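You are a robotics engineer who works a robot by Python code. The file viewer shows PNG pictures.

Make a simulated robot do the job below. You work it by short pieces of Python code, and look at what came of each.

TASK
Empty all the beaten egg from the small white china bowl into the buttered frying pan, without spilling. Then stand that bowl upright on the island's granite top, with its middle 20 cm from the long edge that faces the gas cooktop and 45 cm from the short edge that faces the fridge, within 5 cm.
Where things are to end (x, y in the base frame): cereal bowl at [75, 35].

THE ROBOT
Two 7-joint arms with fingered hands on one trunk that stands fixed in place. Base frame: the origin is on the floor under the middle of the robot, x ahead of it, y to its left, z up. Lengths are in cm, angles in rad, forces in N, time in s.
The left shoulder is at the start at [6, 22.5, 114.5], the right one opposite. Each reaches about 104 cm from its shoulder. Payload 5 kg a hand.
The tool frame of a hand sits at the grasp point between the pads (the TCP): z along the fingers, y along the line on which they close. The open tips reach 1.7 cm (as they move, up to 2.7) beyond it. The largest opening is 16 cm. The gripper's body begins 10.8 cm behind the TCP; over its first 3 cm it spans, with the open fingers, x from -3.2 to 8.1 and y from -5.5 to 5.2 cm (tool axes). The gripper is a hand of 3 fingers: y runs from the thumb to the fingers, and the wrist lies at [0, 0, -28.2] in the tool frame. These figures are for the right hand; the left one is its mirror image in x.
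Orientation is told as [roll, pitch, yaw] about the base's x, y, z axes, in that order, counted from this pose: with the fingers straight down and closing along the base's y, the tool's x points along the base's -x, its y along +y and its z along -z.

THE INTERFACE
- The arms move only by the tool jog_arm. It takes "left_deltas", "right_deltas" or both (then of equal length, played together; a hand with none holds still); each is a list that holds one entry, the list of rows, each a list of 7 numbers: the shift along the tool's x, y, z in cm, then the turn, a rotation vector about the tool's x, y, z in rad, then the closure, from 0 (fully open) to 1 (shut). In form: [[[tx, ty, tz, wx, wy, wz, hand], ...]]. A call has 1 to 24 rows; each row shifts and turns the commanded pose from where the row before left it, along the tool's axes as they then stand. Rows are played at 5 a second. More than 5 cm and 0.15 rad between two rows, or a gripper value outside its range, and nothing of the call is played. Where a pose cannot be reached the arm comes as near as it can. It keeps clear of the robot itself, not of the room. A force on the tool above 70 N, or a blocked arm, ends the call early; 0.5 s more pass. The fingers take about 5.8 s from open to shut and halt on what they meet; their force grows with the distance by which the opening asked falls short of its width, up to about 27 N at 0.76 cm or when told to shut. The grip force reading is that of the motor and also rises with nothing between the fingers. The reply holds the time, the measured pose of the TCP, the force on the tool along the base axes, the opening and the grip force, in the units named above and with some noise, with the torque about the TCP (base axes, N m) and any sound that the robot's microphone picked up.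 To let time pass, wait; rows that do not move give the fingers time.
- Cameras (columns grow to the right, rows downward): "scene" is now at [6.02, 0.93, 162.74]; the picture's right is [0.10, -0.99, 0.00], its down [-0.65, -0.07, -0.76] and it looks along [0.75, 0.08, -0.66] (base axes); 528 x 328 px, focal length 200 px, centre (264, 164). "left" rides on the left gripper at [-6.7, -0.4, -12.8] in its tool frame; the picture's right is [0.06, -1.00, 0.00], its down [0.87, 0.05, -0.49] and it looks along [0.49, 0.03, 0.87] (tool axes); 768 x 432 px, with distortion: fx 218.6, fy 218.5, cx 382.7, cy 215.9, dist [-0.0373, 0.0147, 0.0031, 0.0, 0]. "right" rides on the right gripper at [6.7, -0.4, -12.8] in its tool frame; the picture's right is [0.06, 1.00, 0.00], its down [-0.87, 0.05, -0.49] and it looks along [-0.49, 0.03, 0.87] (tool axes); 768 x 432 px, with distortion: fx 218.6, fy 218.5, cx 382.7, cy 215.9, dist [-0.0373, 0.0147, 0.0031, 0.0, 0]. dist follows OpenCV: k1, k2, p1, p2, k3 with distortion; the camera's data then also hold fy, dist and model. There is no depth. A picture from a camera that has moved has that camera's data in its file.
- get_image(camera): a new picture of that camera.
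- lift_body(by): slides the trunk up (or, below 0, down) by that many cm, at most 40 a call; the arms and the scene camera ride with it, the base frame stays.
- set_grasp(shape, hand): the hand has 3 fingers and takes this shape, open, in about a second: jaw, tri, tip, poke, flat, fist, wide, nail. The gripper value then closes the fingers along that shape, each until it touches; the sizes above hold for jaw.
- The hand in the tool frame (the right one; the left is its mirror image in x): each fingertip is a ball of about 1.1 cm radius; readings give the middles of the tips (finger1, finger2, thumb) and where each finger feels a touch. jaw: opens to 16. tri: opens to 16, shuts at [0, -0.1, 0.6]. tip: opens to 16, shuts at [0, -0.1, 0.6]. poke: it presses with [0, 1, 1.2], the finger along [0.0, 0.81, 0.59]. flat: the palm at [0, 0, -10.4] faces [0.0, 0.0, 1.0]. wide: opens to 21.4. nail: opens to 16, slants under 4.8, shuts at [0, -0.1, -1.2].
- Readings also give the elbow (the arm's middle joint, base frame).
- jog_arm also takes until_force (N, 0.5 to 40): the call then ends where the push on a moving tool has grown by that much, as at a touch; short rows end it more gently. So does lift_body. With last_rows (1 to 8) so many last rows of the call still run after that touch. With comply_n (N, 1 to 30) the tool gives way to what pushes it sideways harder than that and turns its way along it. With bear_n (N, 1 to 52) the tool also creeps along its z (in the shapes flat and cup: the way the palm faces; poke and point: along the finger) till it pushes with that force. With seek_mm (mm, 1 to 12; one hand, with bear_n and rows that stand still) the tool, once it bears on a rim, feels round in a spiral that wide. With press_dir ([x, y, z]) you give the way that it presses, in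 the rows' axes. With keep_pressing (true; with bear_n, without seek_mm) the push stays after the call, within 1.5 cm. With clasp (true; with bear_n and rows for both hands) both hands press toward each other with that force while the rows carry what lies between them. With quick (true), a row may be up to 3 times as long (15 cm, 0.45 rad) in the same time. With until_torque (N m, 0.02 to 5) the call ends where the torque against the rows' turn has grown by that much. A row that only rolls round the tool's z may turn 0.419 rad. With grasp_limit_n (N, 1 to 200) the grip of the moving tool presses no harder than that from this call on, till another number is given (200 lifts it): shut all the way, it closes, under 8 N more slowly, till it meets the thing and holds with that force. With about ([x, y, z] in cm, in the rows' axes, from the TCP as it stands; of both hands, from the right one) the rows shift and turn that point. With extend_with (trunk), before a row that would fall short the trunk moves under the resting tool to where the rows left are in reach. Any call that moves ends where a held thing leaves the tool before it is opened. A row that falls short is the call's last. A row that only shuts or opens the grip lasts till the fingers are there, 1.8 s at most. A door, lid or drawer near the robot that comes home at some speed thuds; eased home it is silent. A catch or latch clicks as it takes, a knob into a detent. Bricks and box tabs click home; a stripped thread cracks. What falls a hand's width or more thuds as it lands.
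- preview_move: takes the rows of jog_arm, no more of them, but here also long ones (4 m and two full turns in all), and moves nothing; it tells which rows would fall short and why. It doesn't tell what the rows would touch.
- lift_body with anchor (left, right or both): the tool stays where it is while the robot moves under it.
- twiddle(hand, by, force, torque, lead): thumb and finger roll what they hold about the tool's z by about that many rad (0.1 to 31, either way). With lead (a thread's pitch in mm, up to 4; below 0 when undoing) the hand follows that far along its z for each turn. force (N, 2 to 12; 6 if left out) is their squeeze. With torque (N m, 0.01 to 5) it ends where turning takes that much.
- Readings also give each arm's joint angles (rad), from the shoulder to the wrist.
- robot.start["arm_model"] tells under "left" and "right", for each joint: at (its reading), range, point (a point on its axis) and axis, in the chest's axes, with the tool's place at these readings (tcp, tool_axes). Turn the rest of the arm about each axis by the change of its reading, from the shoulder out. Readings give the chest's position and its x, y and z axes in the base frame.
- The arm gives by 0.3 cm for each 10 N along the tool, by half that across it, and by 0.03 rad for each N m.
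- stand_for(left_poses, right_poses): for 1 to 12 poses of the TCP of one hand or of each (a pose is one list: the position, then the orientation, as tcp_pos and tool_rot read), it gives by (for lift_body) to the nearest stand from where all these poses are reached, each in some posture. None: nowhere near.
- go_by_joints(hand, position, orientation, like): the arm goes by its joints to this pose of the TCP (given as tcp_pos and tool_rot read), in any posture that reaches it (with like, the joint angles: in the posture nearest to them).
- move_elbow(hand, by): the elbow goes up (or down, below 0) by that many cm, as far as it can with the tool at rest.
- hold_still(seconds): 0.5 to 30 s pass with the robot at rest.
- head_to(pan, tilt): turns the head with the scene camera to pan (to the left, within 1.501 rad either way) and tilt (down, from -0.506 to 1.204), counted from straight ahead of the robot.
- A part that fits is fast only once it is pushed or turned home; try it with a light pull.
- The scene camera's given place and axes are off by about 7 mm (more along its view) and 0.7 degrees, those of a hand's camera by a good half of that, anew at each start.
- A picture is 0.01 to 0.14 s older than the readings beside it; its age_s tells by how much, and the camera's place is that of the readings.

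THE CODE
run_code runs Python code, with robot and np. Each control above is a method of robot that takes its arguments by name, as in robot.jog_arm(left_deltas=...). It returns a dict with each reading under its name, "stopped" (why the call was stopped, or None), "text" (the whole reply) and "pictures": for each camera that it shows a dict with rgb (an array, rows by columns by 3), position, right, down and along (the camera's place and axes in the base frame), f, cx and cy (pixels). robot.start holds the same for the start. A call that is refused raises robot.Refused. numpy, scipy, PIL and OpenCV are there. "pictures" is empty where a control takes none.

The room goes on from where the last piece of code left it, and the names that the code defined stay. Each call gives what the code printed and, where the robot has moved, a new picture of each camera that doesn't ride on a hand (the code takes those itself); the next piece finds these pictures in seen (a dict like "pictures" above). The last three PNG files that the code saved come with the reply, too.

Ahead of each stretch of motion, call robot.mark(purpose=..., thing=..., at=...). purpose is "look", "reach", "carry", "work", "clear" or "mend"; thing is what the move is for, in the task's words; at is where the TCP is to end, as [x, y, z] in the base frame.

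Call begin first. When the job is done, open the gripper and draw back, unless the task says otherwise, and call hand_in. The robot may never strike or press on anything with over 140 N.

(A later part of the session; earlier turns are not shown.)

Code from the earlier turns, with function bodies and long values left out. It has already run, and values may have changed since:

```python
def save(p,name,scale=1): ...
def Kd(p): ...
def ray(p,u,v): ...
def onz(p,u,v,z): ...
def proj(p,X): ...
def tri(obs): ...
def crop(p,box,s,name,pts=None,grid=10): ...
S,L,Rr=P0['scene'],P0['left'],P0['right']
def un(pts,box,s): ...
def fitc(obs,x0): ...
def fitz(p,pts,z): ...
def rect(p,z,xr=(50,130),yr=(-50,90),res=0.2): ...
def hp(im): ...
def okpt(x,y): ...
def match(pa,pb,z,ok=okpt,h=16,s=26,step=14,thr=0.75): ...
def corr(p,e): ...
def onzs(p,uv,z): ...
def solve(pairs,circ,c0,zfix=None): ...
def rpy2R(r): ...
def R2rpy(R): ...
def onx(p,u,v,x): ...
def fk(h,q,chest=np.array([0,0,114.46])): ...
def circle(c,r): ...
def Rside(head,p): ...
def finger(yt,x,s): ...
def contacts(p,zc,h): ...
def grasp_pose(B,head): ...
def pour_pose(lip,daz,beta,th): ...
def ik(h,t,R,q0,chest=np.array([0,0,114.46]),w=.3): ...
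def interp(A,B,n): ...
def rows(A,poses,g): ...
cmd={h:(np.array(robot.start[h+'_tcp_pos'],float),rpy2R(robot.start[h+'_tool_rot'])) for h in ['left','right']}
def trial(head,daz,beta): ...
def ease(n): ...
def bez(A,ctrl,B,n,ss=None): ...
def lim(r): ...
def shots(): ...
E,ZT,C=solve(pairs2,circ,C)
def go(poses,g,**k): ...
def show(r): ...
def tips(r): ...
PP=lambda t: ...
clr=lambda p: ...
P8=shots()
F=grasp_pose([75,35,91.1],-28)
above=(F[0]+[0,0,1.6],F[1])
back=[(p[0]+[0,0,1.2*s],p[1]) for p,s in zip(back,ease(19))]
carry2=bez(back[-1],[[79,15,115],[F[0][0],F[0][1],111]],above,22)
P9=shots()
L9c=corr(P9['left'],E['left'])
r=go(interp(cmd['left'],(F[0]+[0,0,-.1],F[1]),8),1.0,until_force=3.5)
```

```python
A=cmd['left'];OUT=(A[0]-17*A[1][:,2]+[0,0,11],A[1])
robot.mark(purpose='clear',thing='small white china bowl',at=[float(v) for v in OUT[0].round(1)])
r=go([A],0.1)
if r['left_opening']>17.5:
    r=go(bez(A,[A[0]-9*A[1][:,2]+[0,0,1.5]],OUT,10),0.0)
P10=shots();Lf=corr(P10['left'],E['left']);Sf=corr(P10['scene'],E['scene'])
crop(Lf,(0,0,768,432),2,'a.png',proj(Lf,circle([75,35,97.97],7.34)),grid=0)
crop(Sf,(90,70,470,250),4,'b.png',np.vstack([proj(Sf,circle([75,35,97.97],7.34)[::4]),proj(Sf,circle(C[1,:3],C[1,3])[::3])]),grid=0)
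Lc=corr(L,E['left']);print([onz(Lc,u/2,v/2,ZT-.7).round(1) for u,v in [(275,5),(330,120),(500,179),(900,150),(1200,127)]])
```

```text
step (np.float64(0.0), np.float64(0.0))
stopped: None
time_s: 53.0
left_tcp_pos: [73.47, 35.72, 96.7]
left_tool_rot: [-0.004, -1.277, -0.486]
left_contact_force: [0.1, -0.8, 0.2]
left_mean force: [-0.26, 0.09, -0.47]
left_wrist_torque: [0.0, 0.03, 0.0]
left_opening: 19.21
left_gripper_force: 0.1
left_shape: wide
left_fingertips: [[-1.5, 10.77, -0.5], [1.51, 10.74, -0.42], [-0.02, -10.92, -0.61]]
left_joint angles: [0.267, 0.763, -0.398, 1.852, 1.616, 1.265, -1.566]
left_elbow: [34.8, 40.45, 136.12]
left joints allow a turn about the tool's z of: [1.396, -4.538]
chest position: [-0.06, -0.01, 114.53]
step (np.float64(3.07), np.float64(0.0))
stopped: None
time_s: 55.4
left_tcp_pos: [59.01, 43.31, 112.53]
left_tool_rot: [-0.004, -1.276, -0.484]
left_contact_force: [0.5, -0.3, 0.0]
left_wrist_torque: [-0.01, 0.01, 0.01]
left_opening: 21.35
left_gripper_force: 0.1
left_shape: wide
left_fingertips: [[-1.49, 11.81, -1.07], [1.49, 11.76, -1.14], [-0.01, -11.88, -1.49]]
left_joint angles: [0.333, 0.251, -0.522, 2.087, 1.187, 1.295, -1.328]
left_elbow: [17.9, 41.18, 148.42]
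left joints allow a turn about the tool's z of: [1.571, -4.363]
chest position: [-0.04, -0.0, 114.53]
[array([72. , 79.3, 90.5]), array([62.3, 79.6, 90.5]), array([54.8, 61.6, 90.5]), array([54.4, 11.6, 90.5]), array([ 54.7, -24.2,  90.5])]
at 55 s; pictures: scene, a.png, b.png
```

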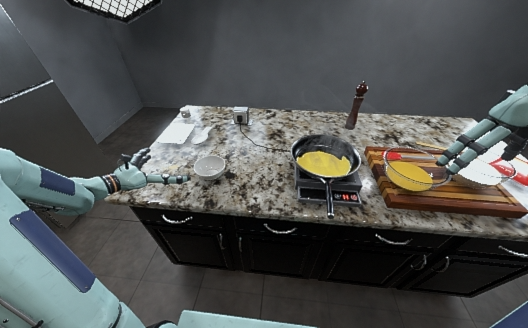

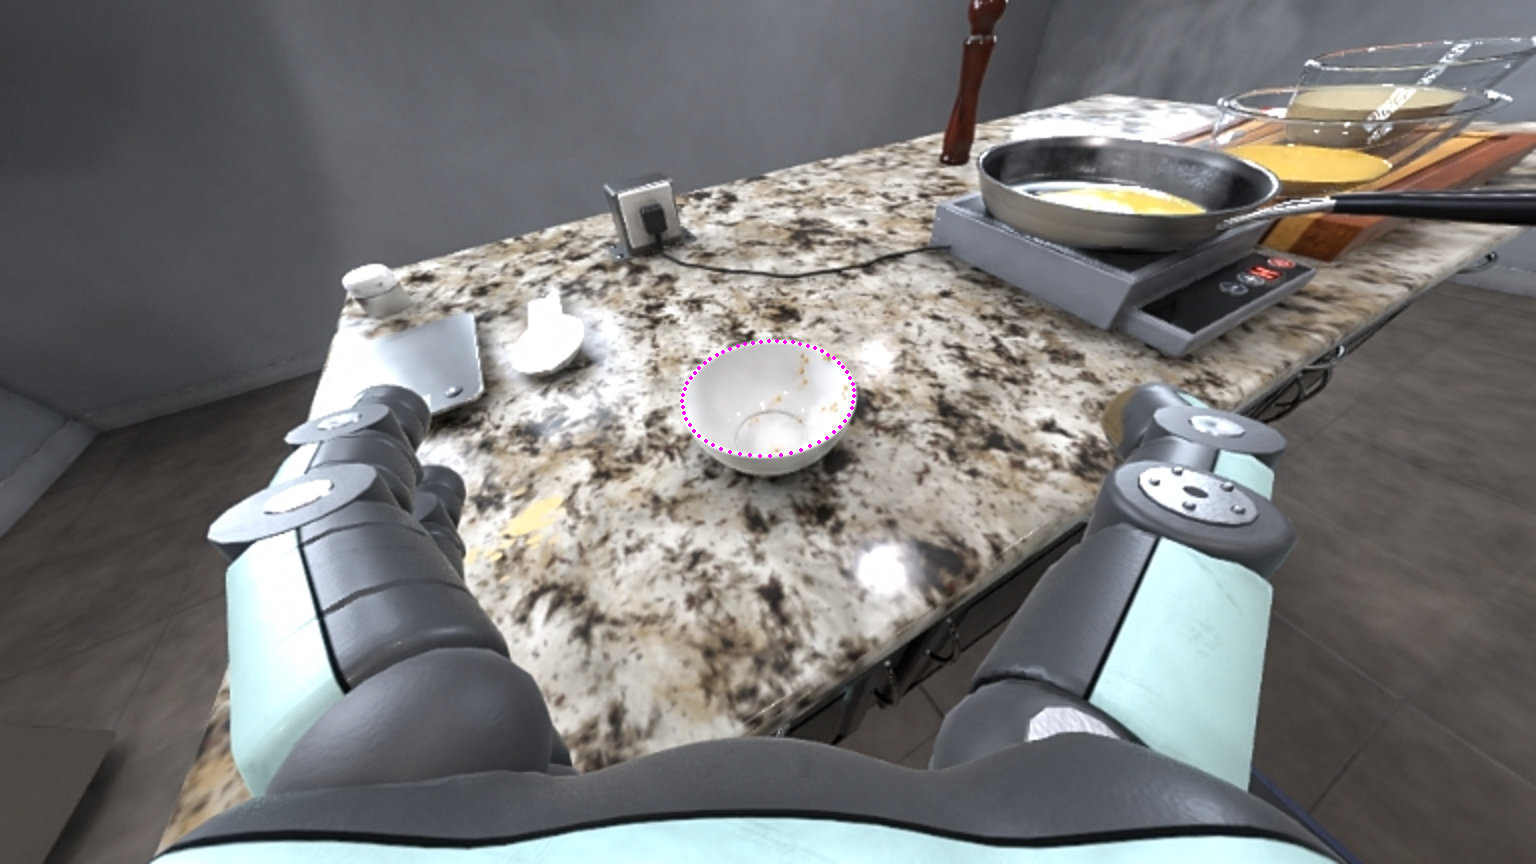

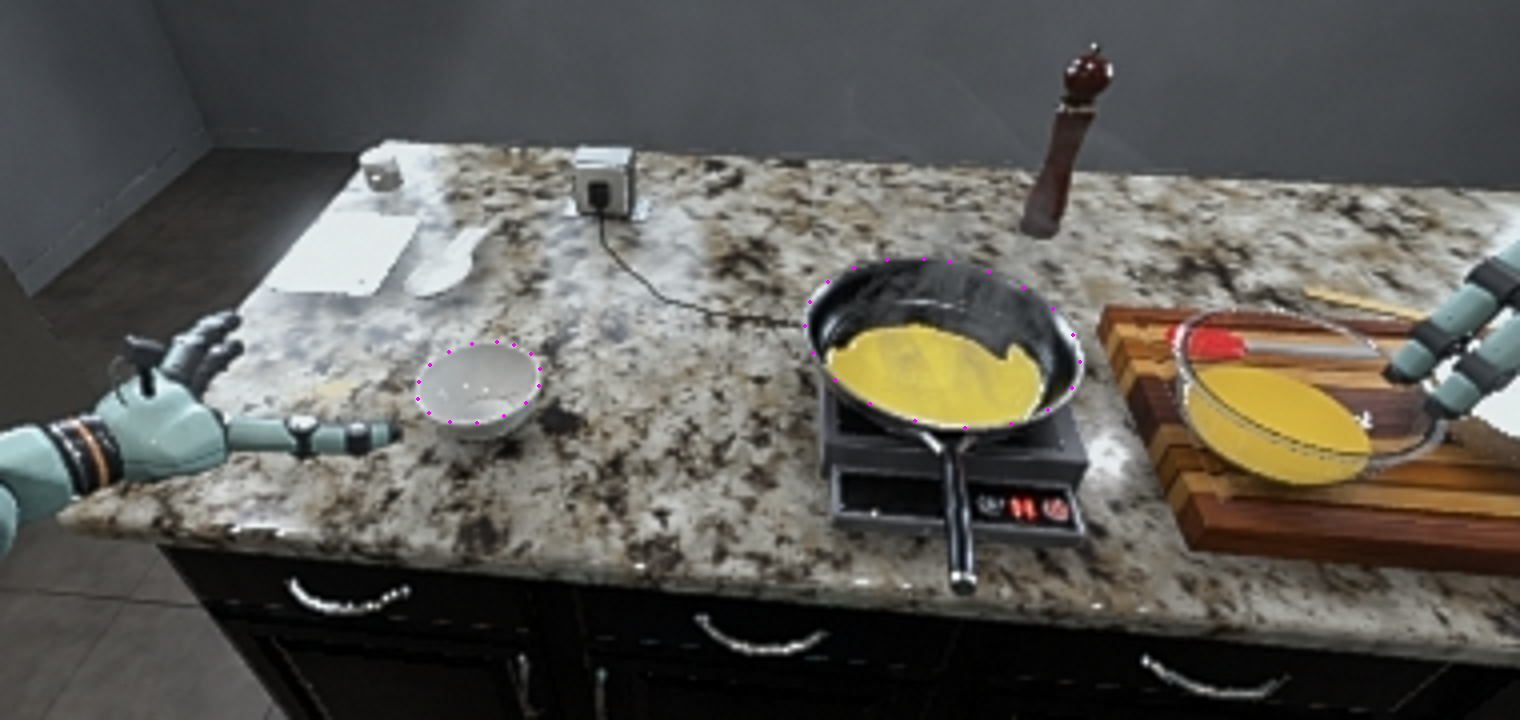

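Request:
hand_in()

```text
Handed in.
```

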